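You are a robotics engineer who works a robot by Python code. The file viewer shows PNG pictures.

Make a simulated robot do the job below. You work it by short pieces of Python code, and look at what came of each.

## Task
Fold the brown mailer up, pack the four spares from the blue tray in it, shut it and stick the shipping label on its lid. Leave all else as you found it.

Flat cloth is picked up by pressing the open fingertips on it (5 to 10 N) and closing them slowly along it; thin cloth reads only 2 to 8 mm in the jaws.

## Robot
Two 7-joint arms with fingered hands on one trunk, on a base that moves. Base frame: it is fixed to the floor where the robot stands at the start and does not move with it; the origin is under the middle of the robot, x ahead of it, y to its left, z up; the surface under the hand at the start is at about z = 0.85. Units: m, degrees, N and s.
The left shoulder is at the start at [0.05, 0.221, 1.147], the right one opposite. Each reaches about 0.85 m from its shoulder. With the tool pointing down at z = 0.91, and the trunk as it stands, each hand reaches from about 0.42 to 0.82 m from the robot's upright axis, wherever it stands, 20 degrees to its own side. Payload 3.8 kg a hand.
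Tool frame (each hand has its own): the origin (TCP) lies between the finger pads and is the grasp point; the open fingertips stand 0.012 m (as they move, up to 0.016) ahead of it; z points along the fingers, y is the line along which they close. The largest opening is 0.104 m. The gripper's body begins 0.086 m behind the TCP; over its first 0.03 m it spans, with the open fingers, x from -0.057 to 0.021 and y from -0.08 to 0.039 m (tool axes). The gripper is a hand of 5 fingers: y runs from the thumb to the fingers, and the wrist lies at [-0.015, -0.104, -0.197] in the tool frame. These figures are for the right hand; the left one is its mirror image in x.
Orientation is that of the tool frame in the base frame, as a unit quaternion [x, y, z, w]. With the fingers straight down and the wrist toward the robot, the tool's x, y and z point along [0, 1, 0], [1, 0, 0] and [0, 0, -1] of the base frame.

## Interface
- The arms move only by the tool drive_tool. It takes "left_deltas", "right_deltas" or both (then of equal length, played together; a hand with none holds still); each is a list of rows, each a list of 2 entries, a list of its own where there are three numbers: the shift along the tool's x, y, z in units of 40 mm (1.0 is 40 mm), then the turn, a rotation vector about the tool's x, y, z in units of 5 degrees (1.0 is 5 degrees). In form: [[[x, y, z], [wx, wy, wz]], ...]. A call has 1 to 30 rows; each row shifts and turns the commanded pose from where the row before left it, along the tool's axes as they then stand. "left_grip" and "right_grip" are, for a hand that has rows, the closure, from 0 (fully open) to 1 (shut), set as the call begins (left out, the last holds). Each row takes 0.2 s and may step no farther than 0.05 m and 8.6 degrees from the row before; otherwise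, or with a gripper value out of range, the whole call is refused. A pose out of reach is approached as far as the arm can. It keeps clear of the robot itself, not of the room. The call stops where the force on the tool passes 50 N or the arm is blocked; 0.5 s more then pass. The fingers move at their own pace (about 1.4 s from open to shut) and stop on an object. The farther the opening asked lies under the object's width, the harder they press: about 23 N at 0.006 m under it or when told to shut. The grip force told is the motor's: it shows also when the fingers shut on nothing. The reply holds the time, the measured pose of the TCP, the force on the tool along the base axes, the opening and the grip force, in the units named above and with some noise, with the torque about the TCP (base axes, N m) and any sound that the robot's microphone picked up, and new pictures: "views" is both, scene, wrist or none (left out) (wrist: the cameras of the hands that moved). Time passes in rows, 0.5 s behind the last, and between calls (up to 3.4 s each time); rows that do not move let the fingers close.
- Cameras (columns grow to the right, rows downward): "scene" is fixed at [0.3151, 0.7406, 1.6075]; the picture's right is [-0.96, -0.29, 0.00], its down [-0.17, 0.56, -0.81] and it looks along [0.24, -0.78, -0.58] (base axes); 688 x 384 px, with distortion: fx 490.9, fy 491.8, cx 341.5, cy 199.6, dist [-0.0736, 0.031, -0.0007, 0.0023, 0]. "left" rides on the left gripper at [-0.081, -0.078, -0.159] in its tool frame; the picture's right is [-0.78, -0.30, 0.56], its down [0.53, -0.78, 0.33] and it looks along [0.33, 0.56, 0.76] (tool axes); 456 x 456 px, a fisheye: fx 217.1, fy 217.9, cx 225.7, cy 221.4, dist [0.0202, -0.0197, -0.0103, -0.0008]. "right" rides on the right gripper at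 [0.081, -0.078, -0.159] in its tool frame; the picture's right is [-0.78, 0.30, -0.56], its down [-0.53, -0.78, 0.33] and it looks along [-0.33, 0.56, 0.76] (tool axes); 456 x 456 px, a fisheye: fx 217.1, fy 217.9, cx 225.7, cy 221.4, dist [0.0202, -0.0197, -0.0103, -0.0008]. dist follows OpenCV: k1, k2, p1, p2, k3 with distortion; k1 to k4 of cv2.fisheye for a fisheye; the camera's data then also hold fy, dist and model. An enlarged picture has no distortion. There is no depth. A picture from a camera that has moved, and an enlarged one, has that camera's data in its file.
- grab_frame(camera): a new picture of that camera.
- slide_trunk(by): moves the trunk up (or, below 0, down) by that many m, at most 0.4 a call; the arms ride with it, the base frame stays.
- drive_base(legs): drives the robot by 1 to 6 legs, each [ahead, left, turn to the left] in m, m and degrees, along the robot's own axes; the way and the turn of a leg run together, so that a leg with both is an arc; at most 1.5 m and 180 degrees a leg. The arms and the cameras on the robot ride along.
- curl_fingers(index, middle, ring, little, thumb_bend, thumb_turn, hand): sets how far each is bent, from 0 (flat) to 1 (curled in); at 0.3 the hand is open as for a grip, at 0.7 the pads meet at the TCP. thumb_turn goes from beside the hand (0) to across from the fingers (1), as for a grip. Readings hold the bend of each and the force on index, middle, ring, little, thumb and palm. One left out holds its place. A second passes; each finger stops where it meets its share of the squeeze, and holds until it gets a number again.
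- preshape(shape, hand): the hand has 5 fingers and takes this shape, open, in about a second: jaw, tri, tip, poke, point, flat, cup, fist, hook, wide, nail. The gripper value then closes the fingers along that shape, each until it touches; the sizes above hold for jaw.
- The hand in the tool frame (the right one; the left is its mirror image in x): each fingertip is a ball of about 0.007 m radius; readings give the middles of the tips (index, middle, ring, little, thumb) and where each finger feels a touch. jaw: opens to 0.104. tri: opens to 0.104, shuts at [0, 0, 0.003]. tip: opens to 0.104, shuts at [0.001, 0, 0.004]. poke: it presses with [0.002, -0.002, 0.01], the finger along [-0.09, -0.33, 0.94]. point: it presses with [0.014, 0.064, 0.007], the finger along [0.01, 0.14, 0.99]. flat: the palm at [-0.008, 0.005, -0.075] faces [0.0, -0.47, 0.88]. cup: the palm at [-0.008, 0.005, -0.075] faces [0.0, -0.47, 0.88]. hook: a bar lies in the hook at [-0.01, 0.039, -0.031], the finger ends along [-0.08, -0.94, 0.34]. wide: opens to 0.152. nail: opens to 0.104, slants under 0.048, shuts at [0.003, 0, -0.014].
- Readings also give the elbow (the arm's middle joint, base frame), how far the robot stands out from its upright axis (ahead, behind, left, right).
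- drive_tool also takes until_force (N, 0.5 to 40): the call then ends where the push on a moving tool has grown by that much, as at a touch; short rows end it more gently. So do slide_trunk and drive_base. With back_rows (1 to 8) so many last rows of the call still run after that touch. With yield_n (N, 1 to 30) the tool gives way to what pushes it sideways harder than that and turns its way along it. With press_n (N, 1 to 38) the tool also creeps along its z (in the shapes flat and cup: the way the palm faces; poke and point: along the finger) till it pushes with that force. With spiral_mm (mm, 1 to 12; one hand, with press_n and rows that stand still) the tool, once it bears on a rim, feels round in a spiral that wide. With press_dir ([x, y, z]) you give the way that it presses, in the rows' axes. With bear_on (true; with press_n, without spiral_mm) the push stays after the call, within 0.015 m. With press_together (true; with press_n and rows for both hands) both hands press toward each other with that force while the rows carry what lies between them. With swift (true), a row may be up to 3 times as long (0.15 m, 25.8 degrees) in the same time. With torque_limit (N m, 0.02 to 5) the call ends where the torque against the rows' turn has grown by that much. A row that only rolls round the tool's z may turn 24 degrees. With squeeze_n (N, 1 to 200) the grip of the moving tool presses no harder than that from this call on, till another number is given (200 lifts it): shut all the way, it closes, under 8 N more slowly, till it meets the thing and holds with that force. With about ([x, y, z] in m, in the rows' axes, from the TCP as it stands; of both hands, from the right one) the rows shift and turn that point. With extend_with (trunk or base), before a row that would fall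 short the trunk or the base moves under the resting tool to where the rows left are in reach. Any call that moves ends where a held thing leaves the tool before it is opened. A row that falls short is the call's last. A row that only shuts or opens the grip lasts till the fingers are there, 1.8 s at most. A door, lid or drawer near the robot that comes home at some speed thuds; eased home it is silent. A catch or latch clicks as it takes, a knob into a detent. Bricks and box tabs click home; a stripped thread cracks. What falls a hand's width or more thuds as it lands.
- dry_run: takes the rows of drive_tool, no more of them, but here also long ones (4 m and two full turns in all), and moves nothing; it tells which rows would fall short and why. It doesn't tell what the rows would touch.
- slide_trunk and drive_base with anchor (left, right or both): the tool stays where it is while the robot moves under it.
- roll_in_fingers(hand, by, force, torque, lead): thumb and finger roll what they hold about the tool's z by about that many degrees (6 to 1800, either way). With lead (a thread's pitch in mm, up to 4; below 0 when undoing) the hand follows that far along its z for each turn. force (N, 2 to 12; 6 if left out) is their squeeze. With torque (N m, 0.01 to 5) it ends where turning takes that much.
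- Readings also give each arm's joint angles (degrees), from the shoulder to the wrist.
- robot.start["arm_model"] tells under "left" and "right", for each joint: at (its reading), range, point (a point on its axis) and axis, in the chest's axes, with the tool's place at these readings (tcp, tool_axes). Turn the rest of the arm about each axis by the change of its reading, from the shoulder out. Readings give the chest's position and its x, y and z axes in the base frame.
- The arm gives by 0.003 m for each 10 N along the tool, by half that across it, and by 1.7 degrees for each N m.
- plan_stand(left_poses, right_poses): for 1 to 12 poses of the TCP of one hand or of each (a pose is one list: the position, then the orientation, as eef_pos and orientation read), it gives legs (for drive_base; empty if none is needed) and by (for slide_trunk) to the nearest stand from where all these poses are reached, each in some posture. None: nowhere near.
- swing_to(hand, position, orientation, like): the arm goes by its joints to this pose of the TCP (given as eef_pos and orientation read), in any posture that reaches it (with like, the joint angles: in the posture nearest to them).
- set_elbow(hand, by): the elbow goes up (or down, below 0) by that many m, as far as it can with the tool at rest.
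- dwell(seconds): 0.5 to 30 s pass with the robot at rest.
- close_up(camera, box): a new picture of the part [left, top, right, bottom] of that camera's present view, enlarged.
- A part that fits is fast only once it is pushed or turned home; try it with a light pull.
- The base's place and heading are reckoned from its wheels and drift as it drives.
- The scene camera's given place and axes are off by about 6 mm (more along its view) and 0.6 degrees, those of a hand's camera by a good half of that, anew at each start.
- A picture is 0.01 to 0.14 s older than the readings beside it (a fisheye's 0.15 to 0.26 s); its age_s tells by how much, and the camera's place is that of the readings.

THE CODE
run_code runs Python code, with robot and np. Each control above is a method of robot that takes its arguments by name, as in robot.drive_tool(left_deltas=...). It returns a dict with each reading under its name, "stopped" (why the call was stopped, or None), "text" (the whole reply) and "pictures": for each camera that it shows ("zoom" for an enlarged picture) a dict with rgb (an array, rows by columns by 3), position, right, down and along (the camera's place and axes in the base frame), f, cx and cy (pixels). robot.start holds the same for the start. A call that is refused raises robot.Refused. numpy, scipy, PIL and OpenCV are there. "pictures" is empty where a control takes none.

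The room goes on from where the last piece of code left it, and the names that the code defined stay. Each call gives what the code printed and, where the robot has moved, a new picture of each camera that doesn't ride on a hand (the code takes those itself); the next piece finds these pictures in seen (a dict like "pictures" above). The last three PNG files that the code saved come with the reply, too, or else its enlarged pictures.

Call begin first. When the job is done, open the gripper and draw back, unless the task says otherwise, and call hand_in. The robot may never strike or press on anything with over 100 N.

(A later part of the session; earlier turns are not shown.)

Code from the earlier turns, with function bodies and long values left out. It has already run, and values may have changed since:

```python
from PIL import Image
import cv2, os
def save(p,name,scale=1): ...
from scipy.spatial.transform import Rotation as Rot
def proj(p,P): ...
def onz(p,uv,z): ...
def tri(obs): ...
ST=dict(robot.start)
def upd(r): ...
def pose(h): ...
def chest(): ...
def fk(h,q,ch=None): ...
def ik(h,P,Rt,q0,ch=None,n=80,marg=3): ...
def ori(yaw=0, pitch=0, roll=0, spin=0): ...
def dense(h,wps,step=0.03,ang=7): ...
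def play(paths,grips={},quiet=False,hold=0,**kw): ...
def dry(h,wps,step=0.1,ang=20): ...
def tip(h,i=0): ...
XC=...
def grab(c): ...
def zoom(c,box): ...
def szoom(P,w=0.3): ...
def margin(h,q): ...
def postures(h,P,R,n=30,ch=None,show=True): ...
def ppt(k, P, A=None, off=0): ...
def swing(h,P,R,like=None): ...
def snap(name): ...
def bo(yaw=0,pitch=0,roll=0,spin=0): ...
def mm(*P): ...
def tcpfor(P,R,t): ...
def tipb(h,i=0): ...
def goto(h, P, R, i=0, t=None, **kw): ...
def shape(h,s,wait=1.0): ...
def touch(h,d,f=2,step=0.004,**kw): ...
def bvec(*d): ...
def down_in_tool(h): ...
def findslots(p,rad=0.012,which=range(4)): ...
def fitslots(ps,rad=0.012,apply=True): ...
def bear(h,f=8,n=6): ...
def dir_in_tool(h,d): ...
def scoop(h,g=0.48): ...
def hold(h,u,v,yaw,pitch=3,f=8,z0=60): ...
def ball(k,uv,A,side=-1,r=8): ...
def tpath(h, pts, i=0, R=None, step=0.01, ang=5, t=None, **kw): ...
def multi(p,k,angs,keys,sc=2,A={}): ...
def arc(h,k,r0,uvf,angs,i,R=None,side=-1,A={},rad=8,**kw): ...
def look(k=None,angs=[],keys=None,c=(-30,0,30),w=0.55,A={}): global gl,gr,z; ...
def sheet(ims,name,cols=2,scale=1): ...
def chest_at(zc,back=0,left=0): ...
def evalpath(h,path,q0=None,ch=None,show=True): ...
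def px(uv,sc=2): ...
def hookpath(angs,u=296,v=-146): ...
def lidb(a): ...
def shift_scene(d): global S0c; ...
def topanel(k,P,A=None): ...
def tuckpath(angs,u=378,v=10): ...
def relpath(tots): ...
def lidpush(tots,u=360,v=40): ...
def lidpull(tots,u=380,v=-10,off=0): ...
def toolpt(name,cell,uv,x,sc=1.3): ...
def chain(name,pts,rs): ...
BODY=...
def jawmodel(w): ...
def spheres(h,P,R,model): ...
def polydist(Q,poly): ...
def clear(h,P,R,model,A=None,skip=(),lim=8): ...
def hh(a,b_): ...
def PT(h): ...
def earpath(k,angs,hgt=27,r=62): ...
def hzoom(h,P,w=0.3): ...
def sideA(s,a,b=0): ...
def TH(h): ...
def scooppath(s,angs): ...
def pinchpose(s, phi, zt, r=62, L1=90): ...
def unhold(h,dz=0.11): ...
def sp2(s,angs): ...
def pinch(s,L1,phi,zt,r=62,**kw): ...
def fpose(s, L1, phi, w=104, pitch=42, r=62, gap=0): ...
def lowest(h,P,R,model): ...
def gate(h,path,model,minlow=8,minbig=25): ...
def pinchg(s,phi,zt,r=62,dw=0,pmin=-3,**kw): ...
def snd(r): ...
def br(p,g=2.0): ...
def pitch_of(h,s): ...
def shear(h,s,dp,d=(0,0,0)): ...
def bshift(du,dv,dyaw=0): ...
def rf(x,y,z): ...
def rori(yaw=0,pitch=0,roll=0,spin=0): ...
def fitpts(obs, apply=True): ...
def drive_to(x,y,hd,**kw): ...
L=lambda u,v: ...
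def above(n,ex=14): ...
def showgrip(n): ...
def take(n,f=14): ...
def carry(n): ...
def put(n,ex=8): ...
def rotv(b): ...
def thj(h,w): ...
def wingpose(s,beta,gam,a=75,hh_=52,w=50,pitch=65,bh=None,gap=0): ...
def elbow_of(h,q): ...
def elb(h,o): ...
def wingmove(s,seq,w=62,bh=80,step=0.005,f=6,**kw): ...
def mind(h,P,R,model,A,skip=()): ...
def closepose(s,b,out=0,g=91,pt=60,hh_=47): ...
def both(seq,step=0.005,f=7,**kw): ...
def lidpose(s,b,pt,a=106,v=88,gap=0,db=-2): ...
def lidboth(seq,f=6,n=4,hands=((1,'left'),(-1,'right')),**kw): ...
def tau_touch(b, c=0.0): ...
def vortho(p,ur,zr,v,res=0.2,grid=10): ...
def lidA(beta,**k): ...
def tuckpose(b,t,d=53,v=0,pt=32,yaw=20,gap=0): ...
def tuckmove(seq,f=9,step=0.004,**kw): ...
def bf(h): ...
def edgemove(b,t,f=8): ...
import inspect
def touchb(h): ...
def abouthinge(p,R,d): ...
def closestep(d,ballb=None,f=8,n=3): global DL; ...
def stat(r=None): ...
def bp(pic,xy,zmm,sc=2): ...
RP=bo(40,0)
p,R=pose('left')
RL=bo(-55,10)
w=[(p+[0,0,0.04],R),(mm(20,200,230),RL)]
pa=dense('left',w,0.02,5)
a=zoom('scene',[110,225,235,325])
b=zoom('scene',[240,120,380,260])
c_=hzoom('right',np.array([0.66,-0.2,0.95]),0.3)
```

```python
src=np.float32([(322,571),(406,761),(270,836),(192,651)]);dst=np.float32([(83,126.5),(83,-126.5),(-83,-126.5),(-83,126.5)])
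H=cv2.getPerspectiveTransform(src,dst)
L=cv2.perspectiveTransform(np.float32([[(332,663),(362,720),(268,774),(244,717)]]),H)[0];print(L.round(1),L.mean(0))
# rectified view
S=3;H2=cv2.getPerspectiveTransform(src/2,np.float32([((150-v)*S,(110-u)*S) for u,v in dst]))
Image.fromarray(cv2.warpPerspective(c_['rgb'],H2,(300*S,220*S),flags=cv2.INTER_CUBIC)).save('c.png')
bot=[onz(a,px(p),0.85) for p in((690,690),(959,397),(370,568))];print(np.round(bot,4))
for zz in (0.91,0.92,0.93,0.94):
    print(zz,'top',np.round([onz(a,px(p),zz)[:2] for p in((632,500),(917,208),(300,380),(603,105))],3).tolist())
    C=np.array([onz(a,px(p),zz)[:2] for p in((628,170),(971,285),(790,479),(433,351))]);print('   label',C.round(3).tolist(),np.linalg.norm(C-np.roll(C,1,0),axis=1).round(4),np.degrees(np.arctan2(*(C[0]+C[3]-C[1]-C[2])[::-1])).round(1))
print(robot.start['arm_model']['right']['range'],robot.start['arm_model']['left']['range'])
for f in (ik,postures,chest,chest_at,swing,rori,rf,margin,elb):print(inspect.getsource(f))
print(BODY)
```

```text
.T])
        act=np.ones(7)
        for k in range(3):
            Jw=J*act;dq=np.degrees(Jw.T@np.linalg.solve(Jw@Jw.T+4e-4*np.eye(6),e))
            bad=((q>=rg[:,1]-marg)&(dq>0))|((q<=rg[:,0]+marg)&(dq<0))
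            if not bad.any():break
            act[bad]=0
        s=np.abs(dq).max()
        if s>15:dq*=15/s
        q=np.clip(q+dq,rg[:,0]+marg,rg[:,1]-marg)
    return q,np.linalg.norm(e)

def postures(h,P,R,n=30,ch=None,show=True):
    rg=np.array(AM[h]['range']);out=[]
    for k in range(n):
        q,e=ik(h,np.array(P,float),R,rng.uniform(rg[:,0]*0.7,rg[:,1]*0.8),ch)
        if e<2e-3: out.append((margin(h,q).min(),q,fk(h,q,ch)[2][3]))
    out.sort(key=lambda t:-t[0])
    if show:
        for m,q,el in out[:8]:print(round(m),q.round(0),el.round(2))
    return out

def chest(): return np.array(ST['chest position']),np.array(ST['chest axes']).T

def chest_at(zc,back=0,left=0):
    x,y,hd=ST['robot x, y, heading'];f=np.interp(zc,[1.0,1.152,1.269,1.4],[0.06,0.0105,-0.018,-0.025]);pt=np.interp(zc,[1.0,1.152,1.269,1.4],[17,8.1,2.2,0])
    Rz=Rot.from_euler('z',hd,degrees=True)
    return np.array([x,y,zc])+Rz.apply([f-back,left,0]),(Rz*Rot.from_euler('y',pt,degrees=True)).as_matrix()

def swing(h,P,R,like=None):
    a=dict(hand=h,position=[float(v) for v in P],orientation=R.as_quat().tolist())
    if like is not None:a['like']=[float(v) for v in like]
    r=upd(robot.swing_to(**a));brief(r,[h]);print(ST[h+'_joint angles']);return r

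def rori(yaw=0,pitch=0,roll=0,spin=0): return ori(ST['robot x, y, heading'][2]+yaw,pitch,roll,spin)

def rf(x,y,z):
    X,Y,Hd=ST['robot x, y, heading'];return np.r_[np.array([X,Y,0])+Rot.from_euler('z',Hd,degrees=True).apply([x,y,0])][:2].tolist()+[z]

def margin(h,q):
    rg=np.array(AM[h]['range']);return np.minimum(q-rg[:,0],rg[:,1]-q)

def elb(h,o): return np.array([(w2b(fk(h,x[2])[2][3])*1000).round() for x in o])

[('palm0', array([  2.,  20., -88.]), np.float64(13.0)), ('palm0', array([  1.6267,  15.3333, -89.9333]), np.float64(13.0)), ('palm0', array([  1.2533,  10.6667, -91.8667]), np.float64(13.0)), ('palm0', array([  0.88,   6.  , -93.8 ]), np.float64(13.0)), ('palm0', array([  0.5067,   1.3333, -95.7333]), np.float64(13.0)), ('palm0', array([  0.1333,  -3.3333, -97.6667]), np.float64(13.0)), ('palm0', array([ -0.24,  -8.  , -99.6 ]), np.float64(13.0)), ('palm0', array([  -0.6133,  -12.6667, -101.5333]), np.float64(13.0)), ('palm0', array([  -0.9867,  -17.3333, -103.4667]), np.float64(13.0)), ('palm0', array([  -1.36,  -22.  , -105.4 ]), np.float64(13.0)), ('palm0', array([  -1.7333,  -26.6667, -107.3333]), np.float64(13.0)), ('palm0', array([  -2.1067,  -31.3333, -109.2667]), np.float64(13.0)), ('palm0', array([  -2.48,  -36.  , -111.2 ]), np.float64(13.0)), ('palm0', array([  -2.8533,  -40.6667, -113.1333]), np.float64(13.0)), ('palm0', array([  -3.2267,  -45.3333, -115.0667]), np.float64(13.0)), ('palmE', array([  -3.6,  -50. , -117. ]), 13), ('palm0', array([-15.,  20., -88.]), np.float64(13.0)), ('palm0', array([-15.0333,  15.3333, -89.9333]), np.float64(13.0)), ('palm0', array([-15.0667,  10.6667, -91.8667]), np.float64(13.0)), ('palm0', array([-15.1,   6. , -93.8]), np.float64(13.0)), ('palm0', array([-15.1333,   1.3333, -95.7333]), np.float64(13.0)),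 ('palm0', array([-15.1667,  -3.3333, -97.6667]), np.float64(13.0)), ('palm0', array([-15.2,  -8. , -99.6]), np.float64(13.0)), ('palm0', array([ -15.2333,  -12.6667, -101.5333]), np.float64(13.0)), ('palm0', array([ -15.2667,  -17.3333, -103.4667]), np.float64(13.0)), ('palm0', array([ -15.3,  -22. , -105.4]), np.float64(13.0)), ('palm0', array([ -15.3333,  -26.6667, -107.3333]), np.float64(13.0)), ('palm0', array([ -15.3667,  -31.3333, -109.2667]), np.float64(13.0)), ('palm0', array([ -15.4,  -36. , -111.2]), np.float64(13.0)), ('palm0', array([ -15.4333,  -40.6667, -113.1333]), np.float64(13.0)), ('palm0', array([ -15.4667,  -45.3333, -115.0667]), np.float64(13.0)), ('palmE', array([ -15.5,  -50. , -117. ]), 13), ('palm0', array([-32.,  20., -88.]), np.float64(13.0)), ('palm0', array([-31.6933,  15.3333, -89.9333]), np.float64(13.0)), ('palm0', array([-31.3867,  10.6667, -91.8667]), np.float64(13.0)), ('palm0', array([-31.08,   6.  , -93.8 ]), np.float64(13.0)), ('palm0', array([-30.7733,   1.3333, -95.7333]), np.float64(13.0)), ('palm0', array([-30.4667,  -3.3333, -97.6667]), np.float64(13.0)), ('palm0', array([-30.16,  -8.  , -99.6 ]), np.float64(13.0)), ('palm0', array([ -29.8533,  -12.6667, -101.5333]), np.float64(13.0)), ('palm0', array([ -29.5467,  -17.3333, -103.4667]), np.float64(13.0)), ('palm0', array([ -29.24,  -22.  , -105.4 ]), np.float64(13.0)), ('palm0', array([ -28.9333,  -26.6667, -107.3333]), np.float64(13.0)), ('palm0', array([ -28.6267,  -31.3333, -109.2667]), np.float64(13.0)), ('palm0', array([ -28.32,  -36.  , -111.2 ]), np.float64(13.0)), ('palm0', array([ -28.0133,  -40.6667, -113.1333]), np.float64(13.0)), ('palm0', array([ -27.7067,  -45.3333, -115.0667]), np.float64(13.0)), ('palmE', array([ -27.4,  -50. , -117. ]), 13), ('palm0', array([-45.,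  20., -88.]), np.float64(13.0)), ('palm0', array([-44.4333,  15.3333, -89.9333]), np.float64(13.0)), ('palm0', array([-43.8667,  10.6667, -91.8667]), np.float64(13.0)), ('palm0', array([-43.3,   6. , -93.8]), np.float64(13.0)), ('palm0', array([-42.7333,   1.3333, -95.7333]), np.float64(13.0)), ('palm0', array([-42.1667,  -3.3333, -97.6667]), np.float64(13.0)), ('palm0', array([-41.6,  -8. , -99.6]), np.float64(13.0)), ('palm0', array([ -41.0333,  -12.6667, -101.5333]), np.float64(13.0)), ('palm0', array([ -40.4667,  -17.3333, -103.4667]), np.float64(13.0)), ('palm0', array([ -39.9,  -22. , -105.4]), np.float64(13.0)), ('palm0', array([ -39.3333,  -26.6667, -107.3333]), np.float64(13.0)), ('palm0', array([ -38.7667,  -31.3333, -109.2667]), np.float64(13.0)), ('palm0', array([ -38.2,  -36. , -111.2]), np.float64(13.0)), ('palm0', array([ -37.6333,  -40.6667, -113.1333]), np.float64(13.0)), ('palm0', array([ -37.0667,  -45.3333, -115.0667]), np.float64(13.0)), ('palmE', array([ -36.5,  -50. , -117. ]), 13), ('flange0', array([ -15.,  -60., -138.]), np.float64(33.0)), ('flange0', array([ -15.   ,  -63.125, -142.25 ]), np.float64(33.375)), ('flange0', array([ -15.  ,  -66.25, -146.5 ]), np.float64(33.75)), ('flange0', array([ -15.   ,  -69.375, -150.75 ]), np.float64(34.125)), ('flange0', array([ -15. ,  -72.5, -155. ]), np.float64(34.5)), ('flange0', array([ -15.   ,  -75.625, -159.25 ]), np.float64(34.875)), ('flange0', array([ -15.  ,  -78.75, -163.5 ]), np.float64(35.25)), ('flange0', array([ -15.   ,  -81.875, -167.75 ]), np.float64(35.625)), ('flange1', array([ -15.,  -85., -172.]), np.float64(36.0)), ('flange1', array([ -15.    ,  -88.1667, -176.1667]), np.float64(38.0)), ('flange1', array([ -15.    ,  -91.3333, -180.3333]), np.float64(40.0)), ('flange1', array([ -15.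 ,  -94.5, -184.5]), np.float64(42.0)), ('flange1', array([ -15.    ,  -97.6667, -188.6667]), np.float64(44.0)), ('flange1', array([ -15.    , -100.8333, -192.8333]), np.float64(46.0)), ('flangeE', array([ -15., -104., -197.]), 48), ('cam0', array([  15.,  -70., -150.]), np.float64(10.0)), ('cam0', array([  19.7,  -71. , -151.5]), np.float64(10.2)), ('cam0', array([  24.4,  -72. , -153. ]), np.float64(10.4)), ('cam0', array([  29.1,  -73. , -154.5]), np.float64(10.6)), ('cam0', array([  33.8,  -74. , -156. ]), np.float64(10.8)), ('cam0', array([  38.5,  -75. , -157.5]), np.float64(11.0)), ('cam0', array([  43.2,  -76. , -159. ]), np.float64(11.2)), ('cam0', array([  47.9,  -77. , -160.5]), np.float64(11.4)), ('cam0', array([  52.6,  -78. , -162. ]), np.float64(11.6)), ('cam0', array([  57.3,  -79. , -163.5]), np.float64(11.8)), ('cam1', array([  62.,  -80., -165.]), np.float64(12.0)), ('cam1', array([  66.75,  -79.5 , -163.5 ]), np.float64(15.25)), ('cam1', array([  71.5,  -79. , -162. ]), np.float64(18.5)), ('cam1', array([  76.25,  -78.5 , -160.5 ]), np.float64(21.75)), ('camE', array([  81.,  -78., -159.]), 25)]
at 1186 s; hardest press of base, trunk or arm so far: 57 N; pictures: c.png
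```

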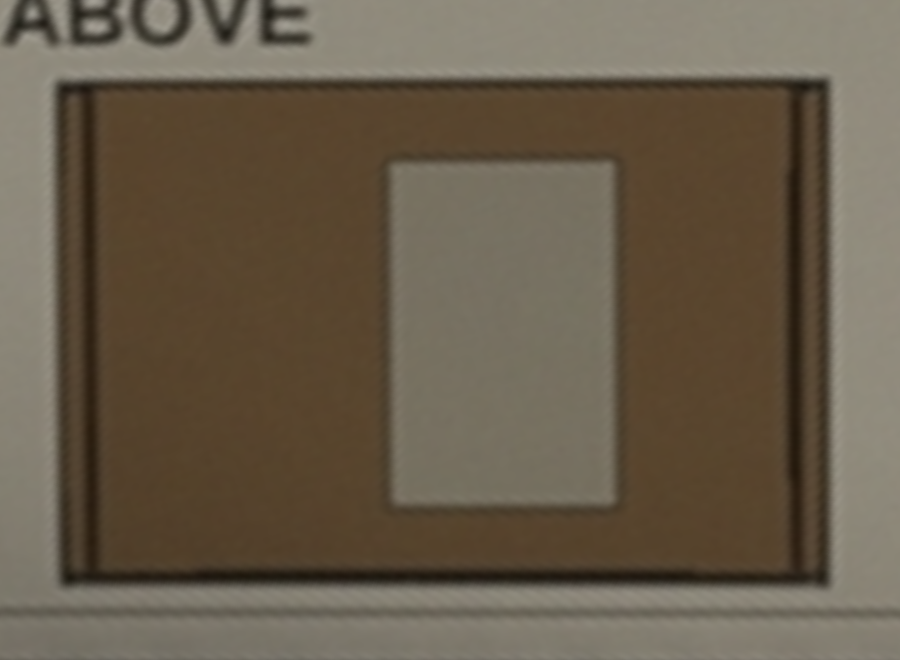

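```python
print(L.round(1),L.mean(0))
print(np.round(bot,4))
for zz in (0.91,0.92,0.93,0.94):
    print(zz,'top',np.round([onz(a,px(p),zz)[:2] for p in((632,500),(917,208),(300,380),(603,105))],3).tolist())
    C=np.array([onz(a,px(p),zz)[:2] for p in((628,170),(971,285),(790,479),(433,351))]);print('   label',C.round(3).tolist(),np.linalg.norm(C-np.roll(C,1,0),axis=1).round(4),np.degrees(np.arctan2(*(C[0]+C[3]-C[1]-C[2])[::-1])).round(1))
print(robot.start['arm_model']['right']['range'],robot.start['arm_model']['left']['range'])
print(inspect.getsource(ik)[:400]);print(XC)
print(ST['left_joint angles'],ST['right_joint angles'],ST['stands out'])
```

```text
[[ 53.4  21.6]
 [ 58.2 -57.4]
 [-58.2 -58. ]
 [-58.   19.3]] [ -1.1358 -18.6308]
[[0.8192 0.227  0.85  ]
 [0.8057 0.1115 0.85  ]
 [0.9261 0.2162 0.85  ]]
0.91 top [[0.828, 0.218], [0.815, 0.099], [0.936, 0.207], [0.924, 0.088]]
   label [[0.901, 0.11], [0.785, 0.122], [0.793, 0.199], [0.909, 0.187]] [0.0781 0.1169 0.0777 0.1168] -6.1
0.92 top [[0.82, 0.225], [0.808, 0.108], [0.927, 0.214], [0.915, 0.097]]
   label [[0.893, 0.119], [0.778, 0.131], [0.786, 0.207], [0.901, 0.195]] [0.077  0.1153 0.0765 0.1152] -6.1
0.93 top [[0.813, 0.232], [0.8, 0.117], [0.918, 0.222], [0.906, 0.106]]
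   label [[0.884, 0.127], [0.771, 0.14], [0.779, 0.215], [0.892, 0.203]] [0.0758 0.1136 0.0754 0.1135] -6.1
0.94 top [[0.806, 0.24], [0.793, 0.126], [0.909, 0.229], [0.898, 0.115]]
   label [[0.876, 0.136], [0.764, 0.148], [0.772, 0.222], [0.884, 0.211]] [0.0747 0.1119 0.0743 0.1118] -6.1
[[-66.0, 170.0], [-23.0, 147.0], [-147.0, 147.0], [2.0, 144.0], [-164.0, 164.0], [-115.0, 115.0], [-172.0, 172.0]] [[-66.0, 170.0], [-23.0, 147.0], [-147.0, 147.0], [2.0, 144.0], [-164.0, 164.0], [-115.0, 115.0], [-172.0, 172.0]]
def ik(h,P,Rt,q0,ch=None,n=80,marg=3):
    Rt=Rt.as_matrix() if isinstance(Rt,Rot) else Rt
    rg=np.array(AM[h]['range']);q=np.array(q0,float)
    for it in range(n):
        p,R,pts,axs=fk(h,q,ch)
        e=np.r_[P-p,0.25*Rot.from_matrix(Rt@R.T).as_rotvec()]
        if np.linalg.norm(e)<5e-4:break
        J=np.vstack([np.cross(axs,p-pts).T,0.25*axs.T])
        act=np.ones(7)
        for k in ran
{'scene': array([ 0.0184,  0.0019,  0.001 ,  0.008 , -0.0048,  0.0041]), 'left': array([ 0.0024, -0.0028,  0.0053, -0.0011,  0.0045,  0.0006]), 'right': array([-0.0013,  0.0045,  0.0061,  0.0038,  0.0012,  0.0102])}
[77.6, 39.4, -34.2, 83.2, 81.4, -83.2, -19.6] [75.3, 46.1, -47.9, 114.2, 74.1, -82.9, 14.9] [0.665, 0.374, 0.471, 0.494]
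at 1186 s; hardest press of base, trunk or arm so far: 57 N; pictures: none, as the robot has not moved
```

```python
LY=-6.1;LE=np.array([0.782,0.169,0.92]);ld=Rot.from_euler('z',LY,degrees=True).apply([1,0,0])
RU=ori(LY,90,0,180);print(RU.as_matrix().round(2))
def chat(x,y,hd,zc=1.14):
    o=ST['robot x, y, heading'];ST['robot x, y, heading']=[x,y,hd];c=chest_at(zc);ST['robot x, y, heading']=o;return c
for st in((-0.03,0.0,-6),(-0.03,-0.1,-6),(-0.03,0.1,-6)):
    print(st);o=postures('left',LE+0.01*ld,RU,24,chat(*st),show=False)
    for m,q,el in o[:5]:print('  ',round(m),q.round(),el.round(2))
RPl=bo(0,74,0,180);Pl=mm(-47,-20,110)
for st in((-0.254,-0.2266,-13.2),(-0.33,-0.25,-13.2),(-0.33,-0.33,-13.2)):
    print('place',st);o=postures('left',Pl,RPl,24,chat(*st),show=False)
    for m,q,el in o[:5]:print('  ',round(m),q.round(),el.round(2))
s=grab('scene');print('pole',onz(s,(563,197),0),'table corners',onz(s,(50,372),0.85),onz(s,(337,93),0.85))
```

```text
[[-0.11 -0.    0.99]
 [-0.99 -0.   -0.11]
 [ 0.   -1.   -0.  ]]
(-0.03, 0.0, -6)
   30 [  73.   32.  -63.   63.   36.  -44. -142.] [0.3  0.32 1.03]
   22 [  75.   33.  -68.   63. -142.   43.   40.] [0.3  0.33 1.04]
   19 [ 107.   29. -128.   63.   58.  -24. -110.] [0.32 0.31 1.16]
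   18 [  71.   31.  -58.   63. -146.   46.   35.] [0.3  0.32 1.02]
   17 [  63.   25.  -40.   63.   26.  -50. -155.] [0.29 0.3  0.99]
(-0.03, -0.1, -6)
   38 [  80.   44.  -77.   62. -126.   34.   31.] [0.28 0.27 1.07]
   25 [  63.   37.  -43.   62. -139.   44.   17.] [0.27 0.25 1.01]
   18 [  58.   30.  -27.   62. -146.   49.    9.] [0.27 0.23 0.98]
   13 [ 62. -10.  41.  62.  -9. -57. 144.] [0.29 0.06 0.98]
   13 [ 63. -10.  42.  62. -10. -57. 143.] [0.29 0.06 0.98]
(-0.03, 0.1, -6)
   44 [  86.   21.  -87.   56.   39.  -43. -124.] [0.33 0.36 1.07]
   44 [  91.   21.  -96.   56.   44.  -40. -120.] [0.33 0.36 1.09]
   39 [  77.   19.  -68.   56.   30.  -47. -133.] [0.32 0.36 1.04]
   34 [  72.   17.  -58.   56.   24.  -49. -138.] [0.31 0.35 1.02]
   33 [ 100.   19. -114.   56.   53.  -35. -111.] [0.34 0.35 1.13]
place (-0.254, -0.2266, -13.2)
   34 [ 110.   11. -104.   99.   62.  -79.  -83.] [ 0.14 -0.06  1.19]
   31 [ 121.    8. -115.   99.   70.  -69.  -79.] [ 0.12 -0.08  1.23]
   27 [ 98.  13. -92.  99.  52. -88. -89.] [ 0.14 -0.05  1.13]
   22 [  91.   13.  -85.   99. -134.   93.   87.] [ 0.14 -0.05  1.1 ]
   22 [  90.   13.  -85.   99. -135.   93.   87.] [ 0.14 -0.05  1.09]
place (-0.33, -0.25, -13.2)
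   39 [ 106.   16. -101.   90.   59.  -74.  -96.] [ 0.06 -0.06  1.16]
   35 [ 98.  17. -93.  89.  53. -80. -99.] [ 0.07 -0.06  1.13]
   34 [  97.   17.  -91.   89. -128.   81.   80.] [ 0.07 -0.06  1.12]
   22 [  76.   13.  -66.   89.   31.  -93. -114.] [ 0.05 -0.07  1.03]
   20 [  80.   14.  -71.   89. -144.   91.   69.] [ 0.05 -0.07  1.05]
place (-0.33, -0.33, -13.2)
   29 [  86.   32.  -79.  104. -135.   86.   73.] [ 0.05 -0.06  1.08]
   26 [  81.   31.  -73.  104. -138.   89.   71.] [ 0.05 -0.06  1.06]
   18 [  65.   24.  -55.  104.   28.  -97. -121.] [ 0.03 -0.09  0.99]
   6 [  59.   19.  -48.  104. -158.   99.   53.] [ 0.01 -0.11  0.97]
   5 [  36.  -18.  -16.  104.  -22.  -99. -167.] [-0.1  -0.26  0.9 ]
pole [-0.2236 -1.7256  0.    ] table corners [0.9608 0.4098 0.85  ] [ 0.8236 -0.8644  0.85  ]
at 1186 s; hardest press of base, trunk or arm so far: 57 N; pictures: none, as the robot has not moved
```

```python
p,R=pose('left');print(p,pose('right')[0],rf(0.68,0.15,1.08))
R1=rori(0,80,0,180);P1=np.array(rf(0.70,0.15,1.08))
print(np.degrees((R.inv()*R1).magnitude()))
pa=dense('left',[(P1,R1)],0.03,7);o=evalpath('left',pa)
for x in o[::3]:print(x[2].round(),fk('left',x[2])[2][3].round(2))
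print([lowest('left',P,Q,jawmodel(104)) for P,Q in pa[::3]])
PR=np.array(rf(0.50,-0.22,1.10));RR=rori(30,10)
pb=dense('right',[(PR,RR)],0.03,7);evalpath('right',pb)
print([hh(('left',P,Q,jawmodel(104)),('right',PR,RR,'point')) for P,Q in pa[::3]])
dry('left',[(P1,R1)]);
```

```text
[ 0.3815 -0.1896  1.0793] [ 0.2064 -0.432   1.0209] [0.44228628447034735, -0.23584175624427187, 1.08]
144.50122184900974
  maxerr 0.000 minmargin 23 first [ 80.  38. -36.  81.  81. -85. -26.] last [  94.   35.  -70.   89.   52.  -79. -130.] err 
[ 80.  38. -36.  81.  81. -85. -26.] [0.12 0.08 1.08]
[ 86.  34. -42.  77.  78. -89. -43.] [0.13 0.06 1.1 ]
[ 90.  31. -47.  75.  74. -91. -59.] [0.13 0.04 1.11]
[ 92.  30. -52.  76.  70. -92. -75.] [0.14 0.04 1.12]
[ 93.  30. -57.  78.  66. -91. -90.] [0.14 0.03 1.12]
[  94.   31.  -62.   82.   61.  -88. -105.] [0.13 0.04 1.12]
[  94.   33.  -67.   86.   56.  -84. -120.] [0.13 0.05 1.12]
[(np.float64(211.0), np.float64(306.0)), (np.float64(216.0), np.float64(299.0)), (np.float64(203.0), np.float64(288.0)), (np.float64(190.0), np.float64(271.0)), (np.float64(178.0), np.float64(253.0)), (np.float64(170.0), np.float64(236.0)), (np.float64(165.0), np.float64(220.0))]
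  maxerr 0.000 minmargin 26 first [ 75.  50. -45. 116.  75. -82.  15.] last [ 72.  67. -33. 118.  83. -78.  15.] err 
['idx2/idxE 303', 'idx2/idxE 290', 'idx1/idxE 281', 'lit1/idxE 271', 'palm0/idxE 260', 'palm0/idxE 253', 'palm0/idxE 260']
every row is in reach
left fingertips at the last pose, as now bent (base frame): [[0.455, -0.222, 1.019], [0.406, -0.234, 1.098], [0.399, -0.249, 1.101], [0.391, -0.259, 1.101], [0.435, -0.213, 1.055]]
at 1186 s; hardest press of base, trunk or arm so far: 57 N; pictures: scene
```

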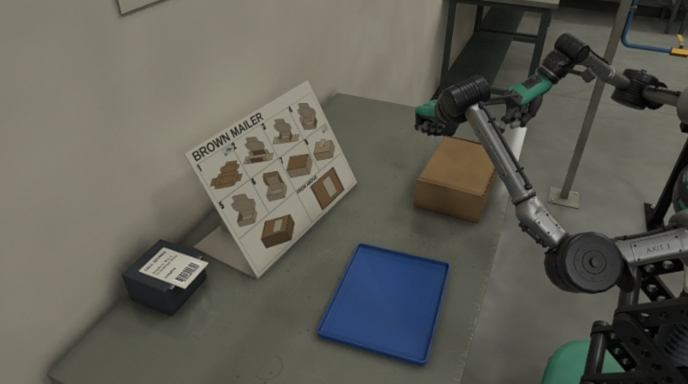

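```python
play({'right':pb},quiet=True)
play({'left':dense('left',[(P1,R1)],0.03,7)});print(ST['left_joint angles'],ST['left_elbow'])
shape('left','jaw',0.5);print(ST['left_fingertips'],ST['left_grip_width'])
for g in (0.7,1.0):
    play({'left':[]},{'left':g},hold=8,quiet=True,squeeze_n=10);print(g,ST['left_fingertips'],ST['left_grip_width'],ST['left_finger forces'],ST['left_bend'])
    if g==0.7:a1=szoom(pose('left')[0],0.25)
a2=szoom(pose('left')[0],0.25);sheet([a1,a2],'a.png',cols=1,scale=1.5)
save(grab('left'),'b.png',2)
BOXZ=szoom(mm(0,0,60),0.42);save(BOXZ,'c.png',2)
```

```text
t=1192 | L p=[0.4622, -0.2382, 1.0816] F=[-0.5, -0.3, 0.0] w=0.0 ff=[0.0, 0.0, 0.1, 0.0, 0.0, 0.1] || hardest press of base, trunk or arm so far: 57 N / stops so far: 2
[94.2, 35.1, -69.7, 88.6, 52.5, -79.6, -130.1] [0.1247, 0.0604, 1.1227]
[[-0.0063, 0.0571, 0.0034], [0.0111, 0.0591, 0.004], [0.0279, 0.0595, -0.0001], [0.0426, 0.0573, -0.0202], [0.0004, -0.0593, 0.002]] 0.0963
0.7 [[-0.0065, 0.0227, 0.0046], [0.0113, 0.0229, 0.0035], [0.0264, 0.0225, 0.0], [0.0431, 0.0254, -0.0119], [0.0005, -0.0239, 0.003]] 0.0332 [0.1, 0.0, 0.0, 0.1, 0.1, 0.0] [0.58, 0.58, 0.58, 0.58, 0.56, 1.0]
1.0 [[-0.0055, 0.0043, 0.0039], [0.0115, 0.0016, 0.0031], [0.0268, 0.0044, 0.0004], [0.0425, 0.0069, -0.0114], [-0.0001, -0.0049, 0.0018]] 0.0 [0.1, 0.1, 0.1, 0.1, 0.1, 0.0] [0.7, 0.71, 0.71, 0.71, 0.72, 1.0]
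at 1200 s; hardest press of base, trunk or arm so far: 57 N; pictures: scene, a.png, b.png, c.png
```

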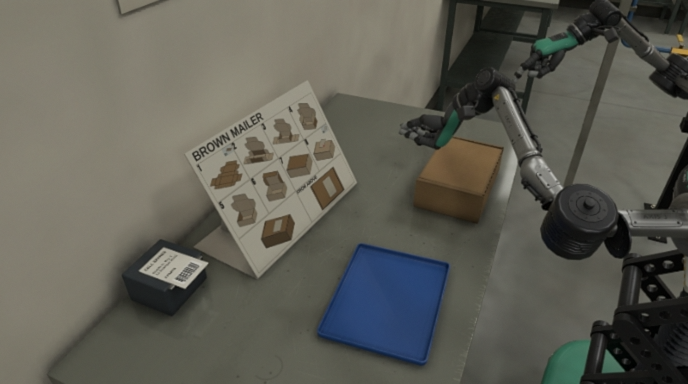

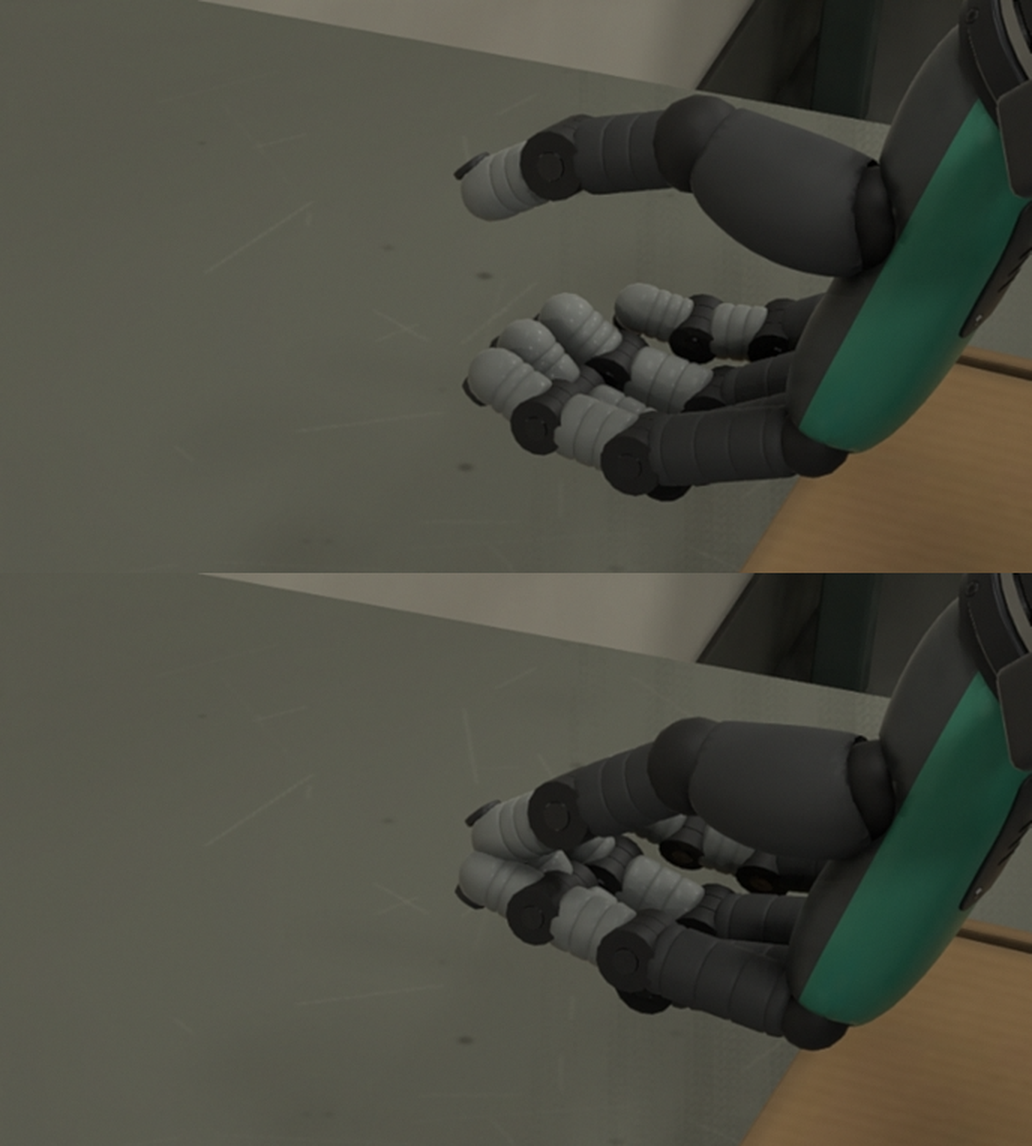

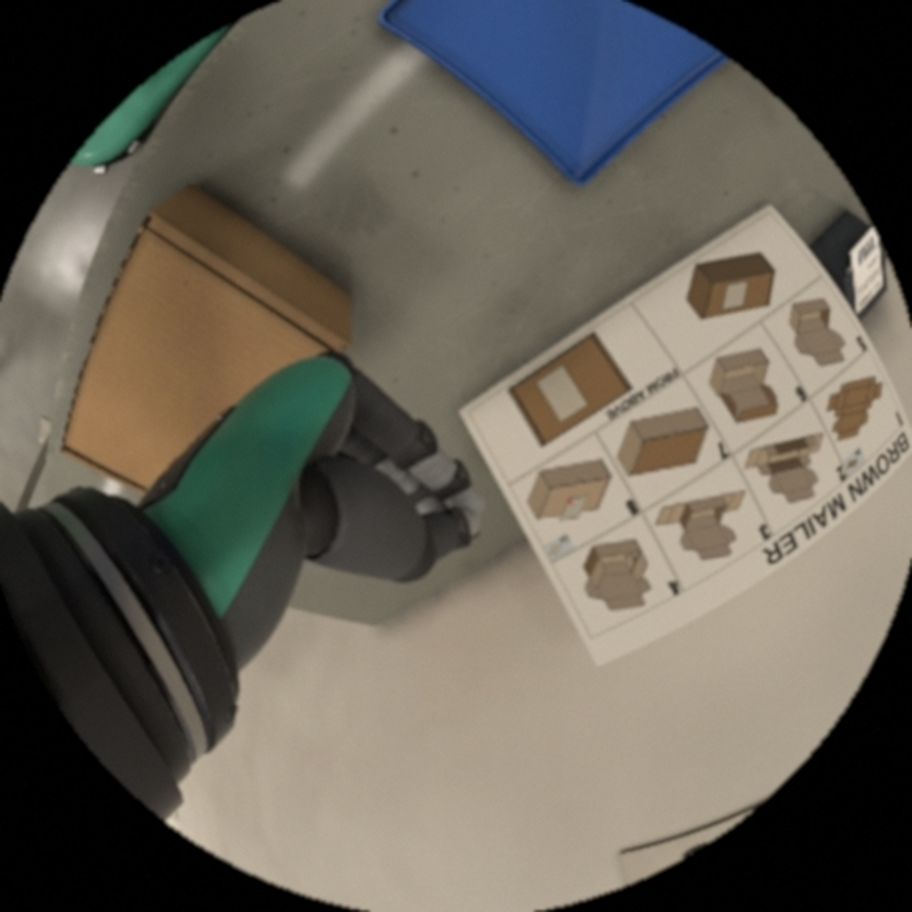

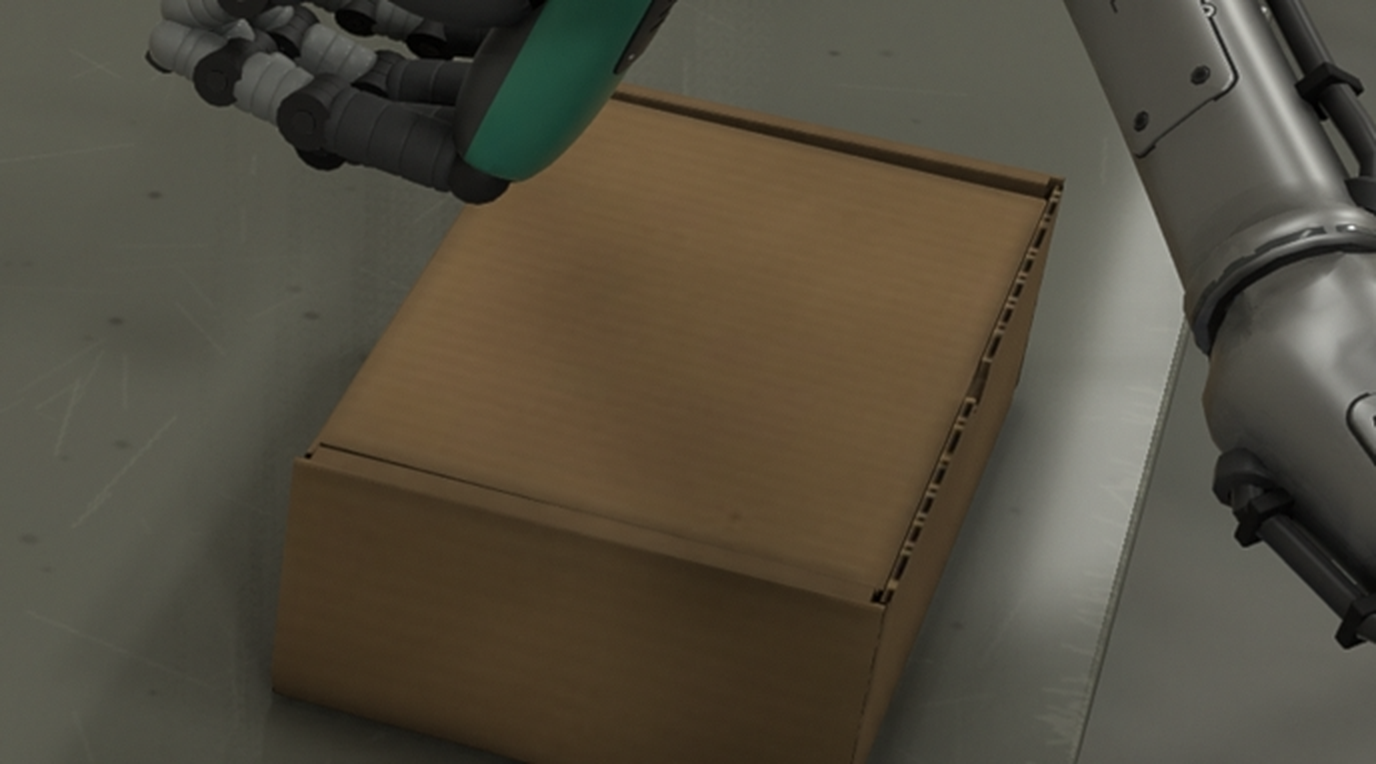

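```python
play({'left':[]},{'left':0.7},hold=4,quiet=True)
X,Y,Hd=ST['robot x, y, heading'];drive_to(X+1e-4,Y,-6.0) if False else upd(robot.drive_base(legs=[[0,0,-6.0-Hd]]))
drive_to(-0.035,0.07,-6.0)
print(pose('left')[0],pose('right')[0],ST['left_elbow'],ST['right_elbow'],ST['chest position'])
save(grab('left'),'a.png',2);save(hzoom('left',LE+0.04*ld,0.22),'b.png',2)
```

```text
[[0.18810138094846815, 0.3204667072962171, 0.0]] None [-0.0299, 0.0752, -5.1] []
[0.6816 0.1656 1.0815] [ 0.4456 -0.1886  1.1001] [0.3105, 0.4125, 1.1231] [0.1002, -0.4232, 1.0999] [-0.0164, 0.0749, 1.1406]
at 1205 s; hardest press of base, trunk or arm so far: 57 N; pictures: scene, a.png, b.png
```

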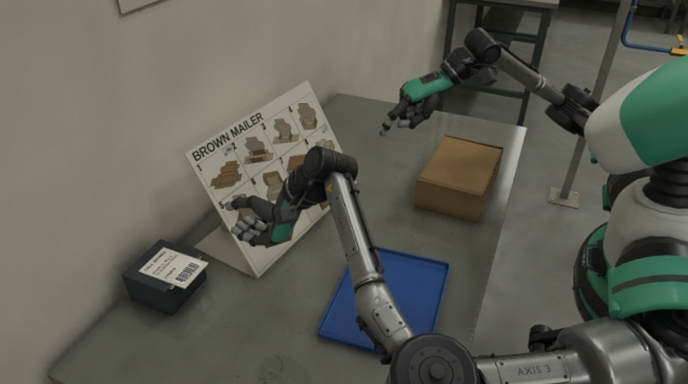

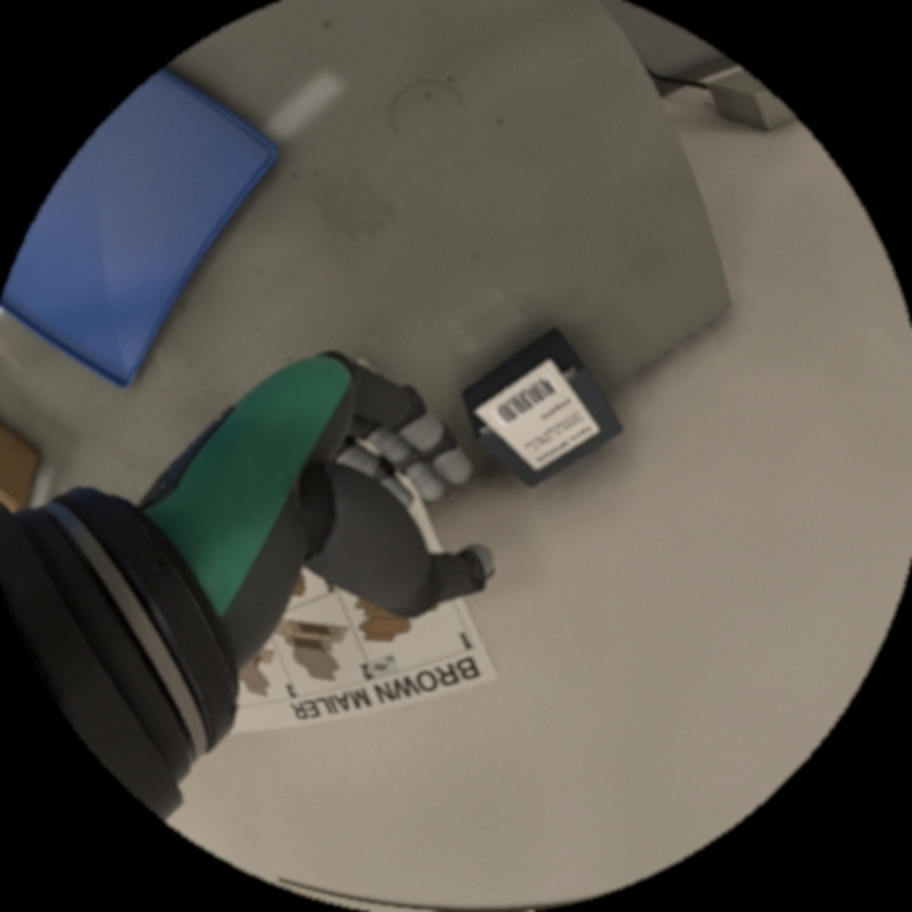

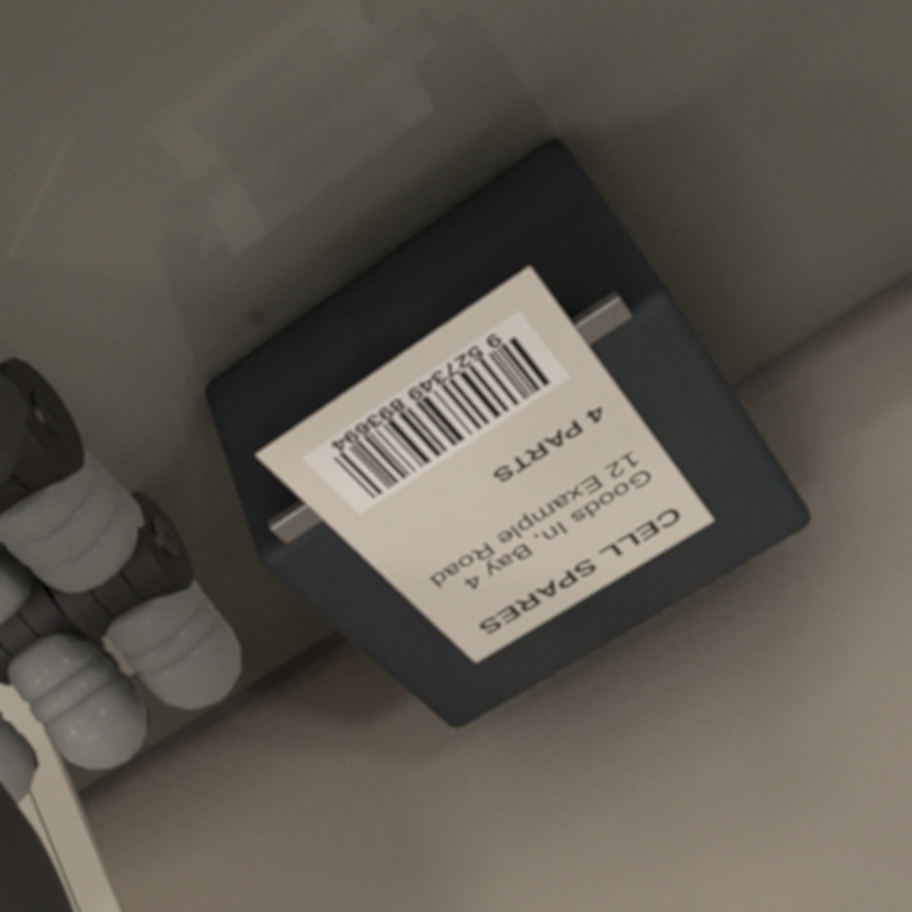

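```python
v1=hzoom('left',LE+0.04*ld,0.22);c1=[(530,266),(256,455),(477,662),(714,520)]
cs=[(790,479),(971,285),(628,170),(433,351)]
for p1,p2 in zip(c1,cs):print(tri([(v1,px(p1)),(a,px(p2))]),onz(v1,px(p1),0.92).round(4))
print([onz(v1,px(p),0.85).round(4) for p in((558,139),(206,391))])
P2=LE-0.075*ld+[0,0.005,0.004]
pa=dense('left',[(P2+[0,0,0.06],RU),(P2,RU)],0.02,5);o=evalpath('left',pa);print([lowest('left',P,Q,jawmodel(33)) for P,Q in pa[-2:]],fk('left',o[-1][2])[2][3])
gate('left',pa,jawmodel(33),20,25)
play({'left':pa},until_force=8);print(ST['left_joint angles'],ST['left_elbow'])
v2=hzoom('left',LE+0.01*ld,0.2);save(v2,'a.png',2);s2=szoom(LE,0.26);save(s2,'b.png',2)
```

```text
(array([0.7741, 0.2202, 0.9371]), [0.0002, 0.0002]) [0.7892 0.2178 0.92  ]
(array([0.7635, 0.1494, 0.9412]), [0.0, 0.0]) [0.782  0.1402 0.92  ]
(array([0.8752, 0.1369, 0.9394]), [0.0009, 0.0009]) [0.8992 0.1284 0.92  ]
(array([0.8861, 0.2084, 0.9361]), [0.0008, 0.0008]) [0.9063 0.2058 0.92  ]
[array([0.8227, 0.2355, 0.85  ]), array([0.8115, 0.1169, 0.85  ])]
  maxerr 0.000 minmargin 39 first [  92.   36.  -71.   89.   50.  -76. -129.] last [  77.   39.  -77.   87.   28.  -55. -118.] err 
[(np.float64(53.0), np.float64(61.0)), (np.float64(33.0), np.float64(41.0))] [0.2867 0.4297 1.0487]
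t=1213 | L p=[0.7049, 0.1828, 0.9246] F=[0.2, -0.4, -0.6] w=0.0314 ff=[0.1, 0.0, 0.0, 0.0, 0.1, 0.0] || hardest press of base, trunk or arm so far: 57 N / stops so far: 2
[76.8, 38.7, -76.5, 87.7, 28.7, -55.6, -119.0] [0.2859, 0.4274, 1.0494]
at 1213 s; hardest press of base, trunk or arm so far: 57 N; pictures: scene, a.png, b.png
```

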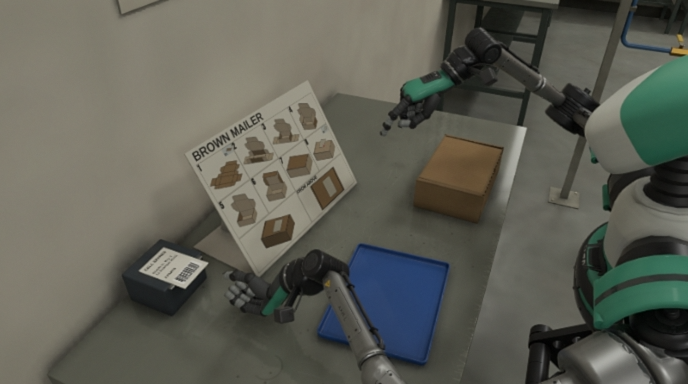

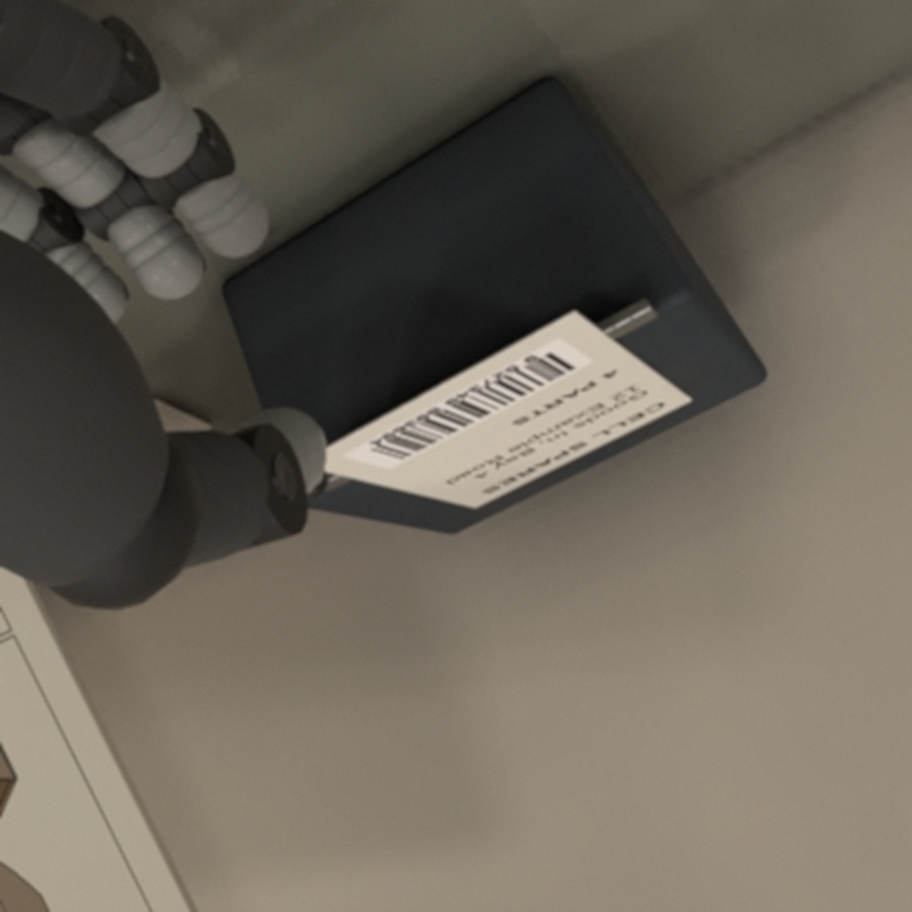

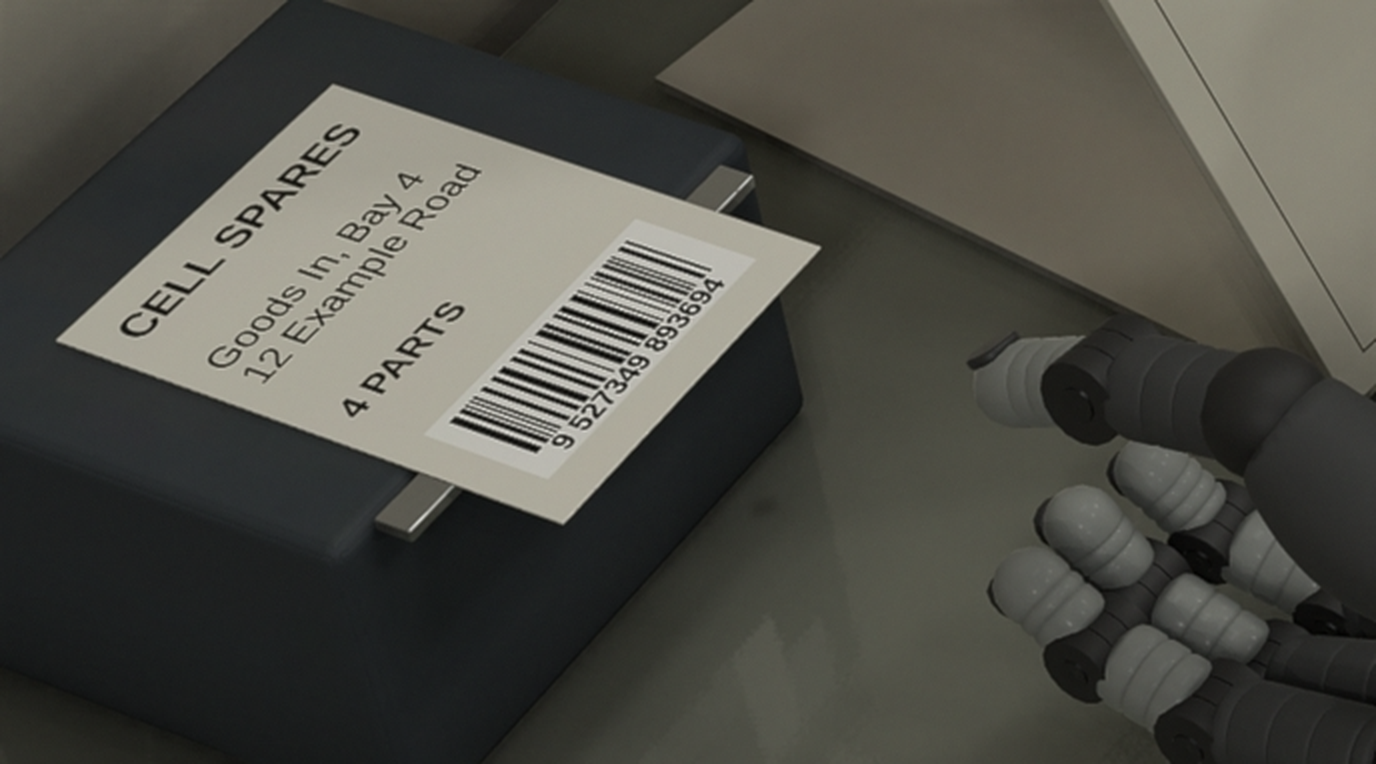

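```python
for p1,p2 in(((530,266),(576,310)),((714,520),(693,400)),((477,662),(477,508)),((558,139),(552,76)),((206,391),(222,284))):print(tri([(v1,px(p1)),(v2,px(p2))]))
# fingertip check in both cameras
for i in range(5):print(i,tip('left',i).round(4),(proj(v2,tip('left',i))*2).round(),(proj(s2,tip('left',i))*2).round())
```

```text
(array([0.7822, 0.2187, 0.9277]), [0.0002, 0.0002])
(array([0.8939, 0.2073, 0.9293]), [0.0002, 0.0002])
(array([0.8865, 0.1327, 0.9296]), [0.0003, 0.0003])
(array([0.8183, 0.2354, 0.8553]), [0.0004, 0.0004])
(array([0.809 , 0.1181, 0.8532]), [0.0001, 0.0001])
0 [0.7101 0.1879 0.9027] [232. 214.] [1012.  608.]
1 [0.7075 0.1709 0.9025] [162. 256.] [1070.  545.]
2 [0.7022 0.1547 0.9017] [ 87. 290.] [1138.  491.]
3 [0.6881 0.1415 0.8993] [-11. 301.] [1241.  467.]
4 [0.7078 0.1827 0.9488] [283. 446.] [1001.  409.]
at 1213 s; hardest press of base, trunk or arm so far: 57 N; pictures: none, as the robot has not moved
```

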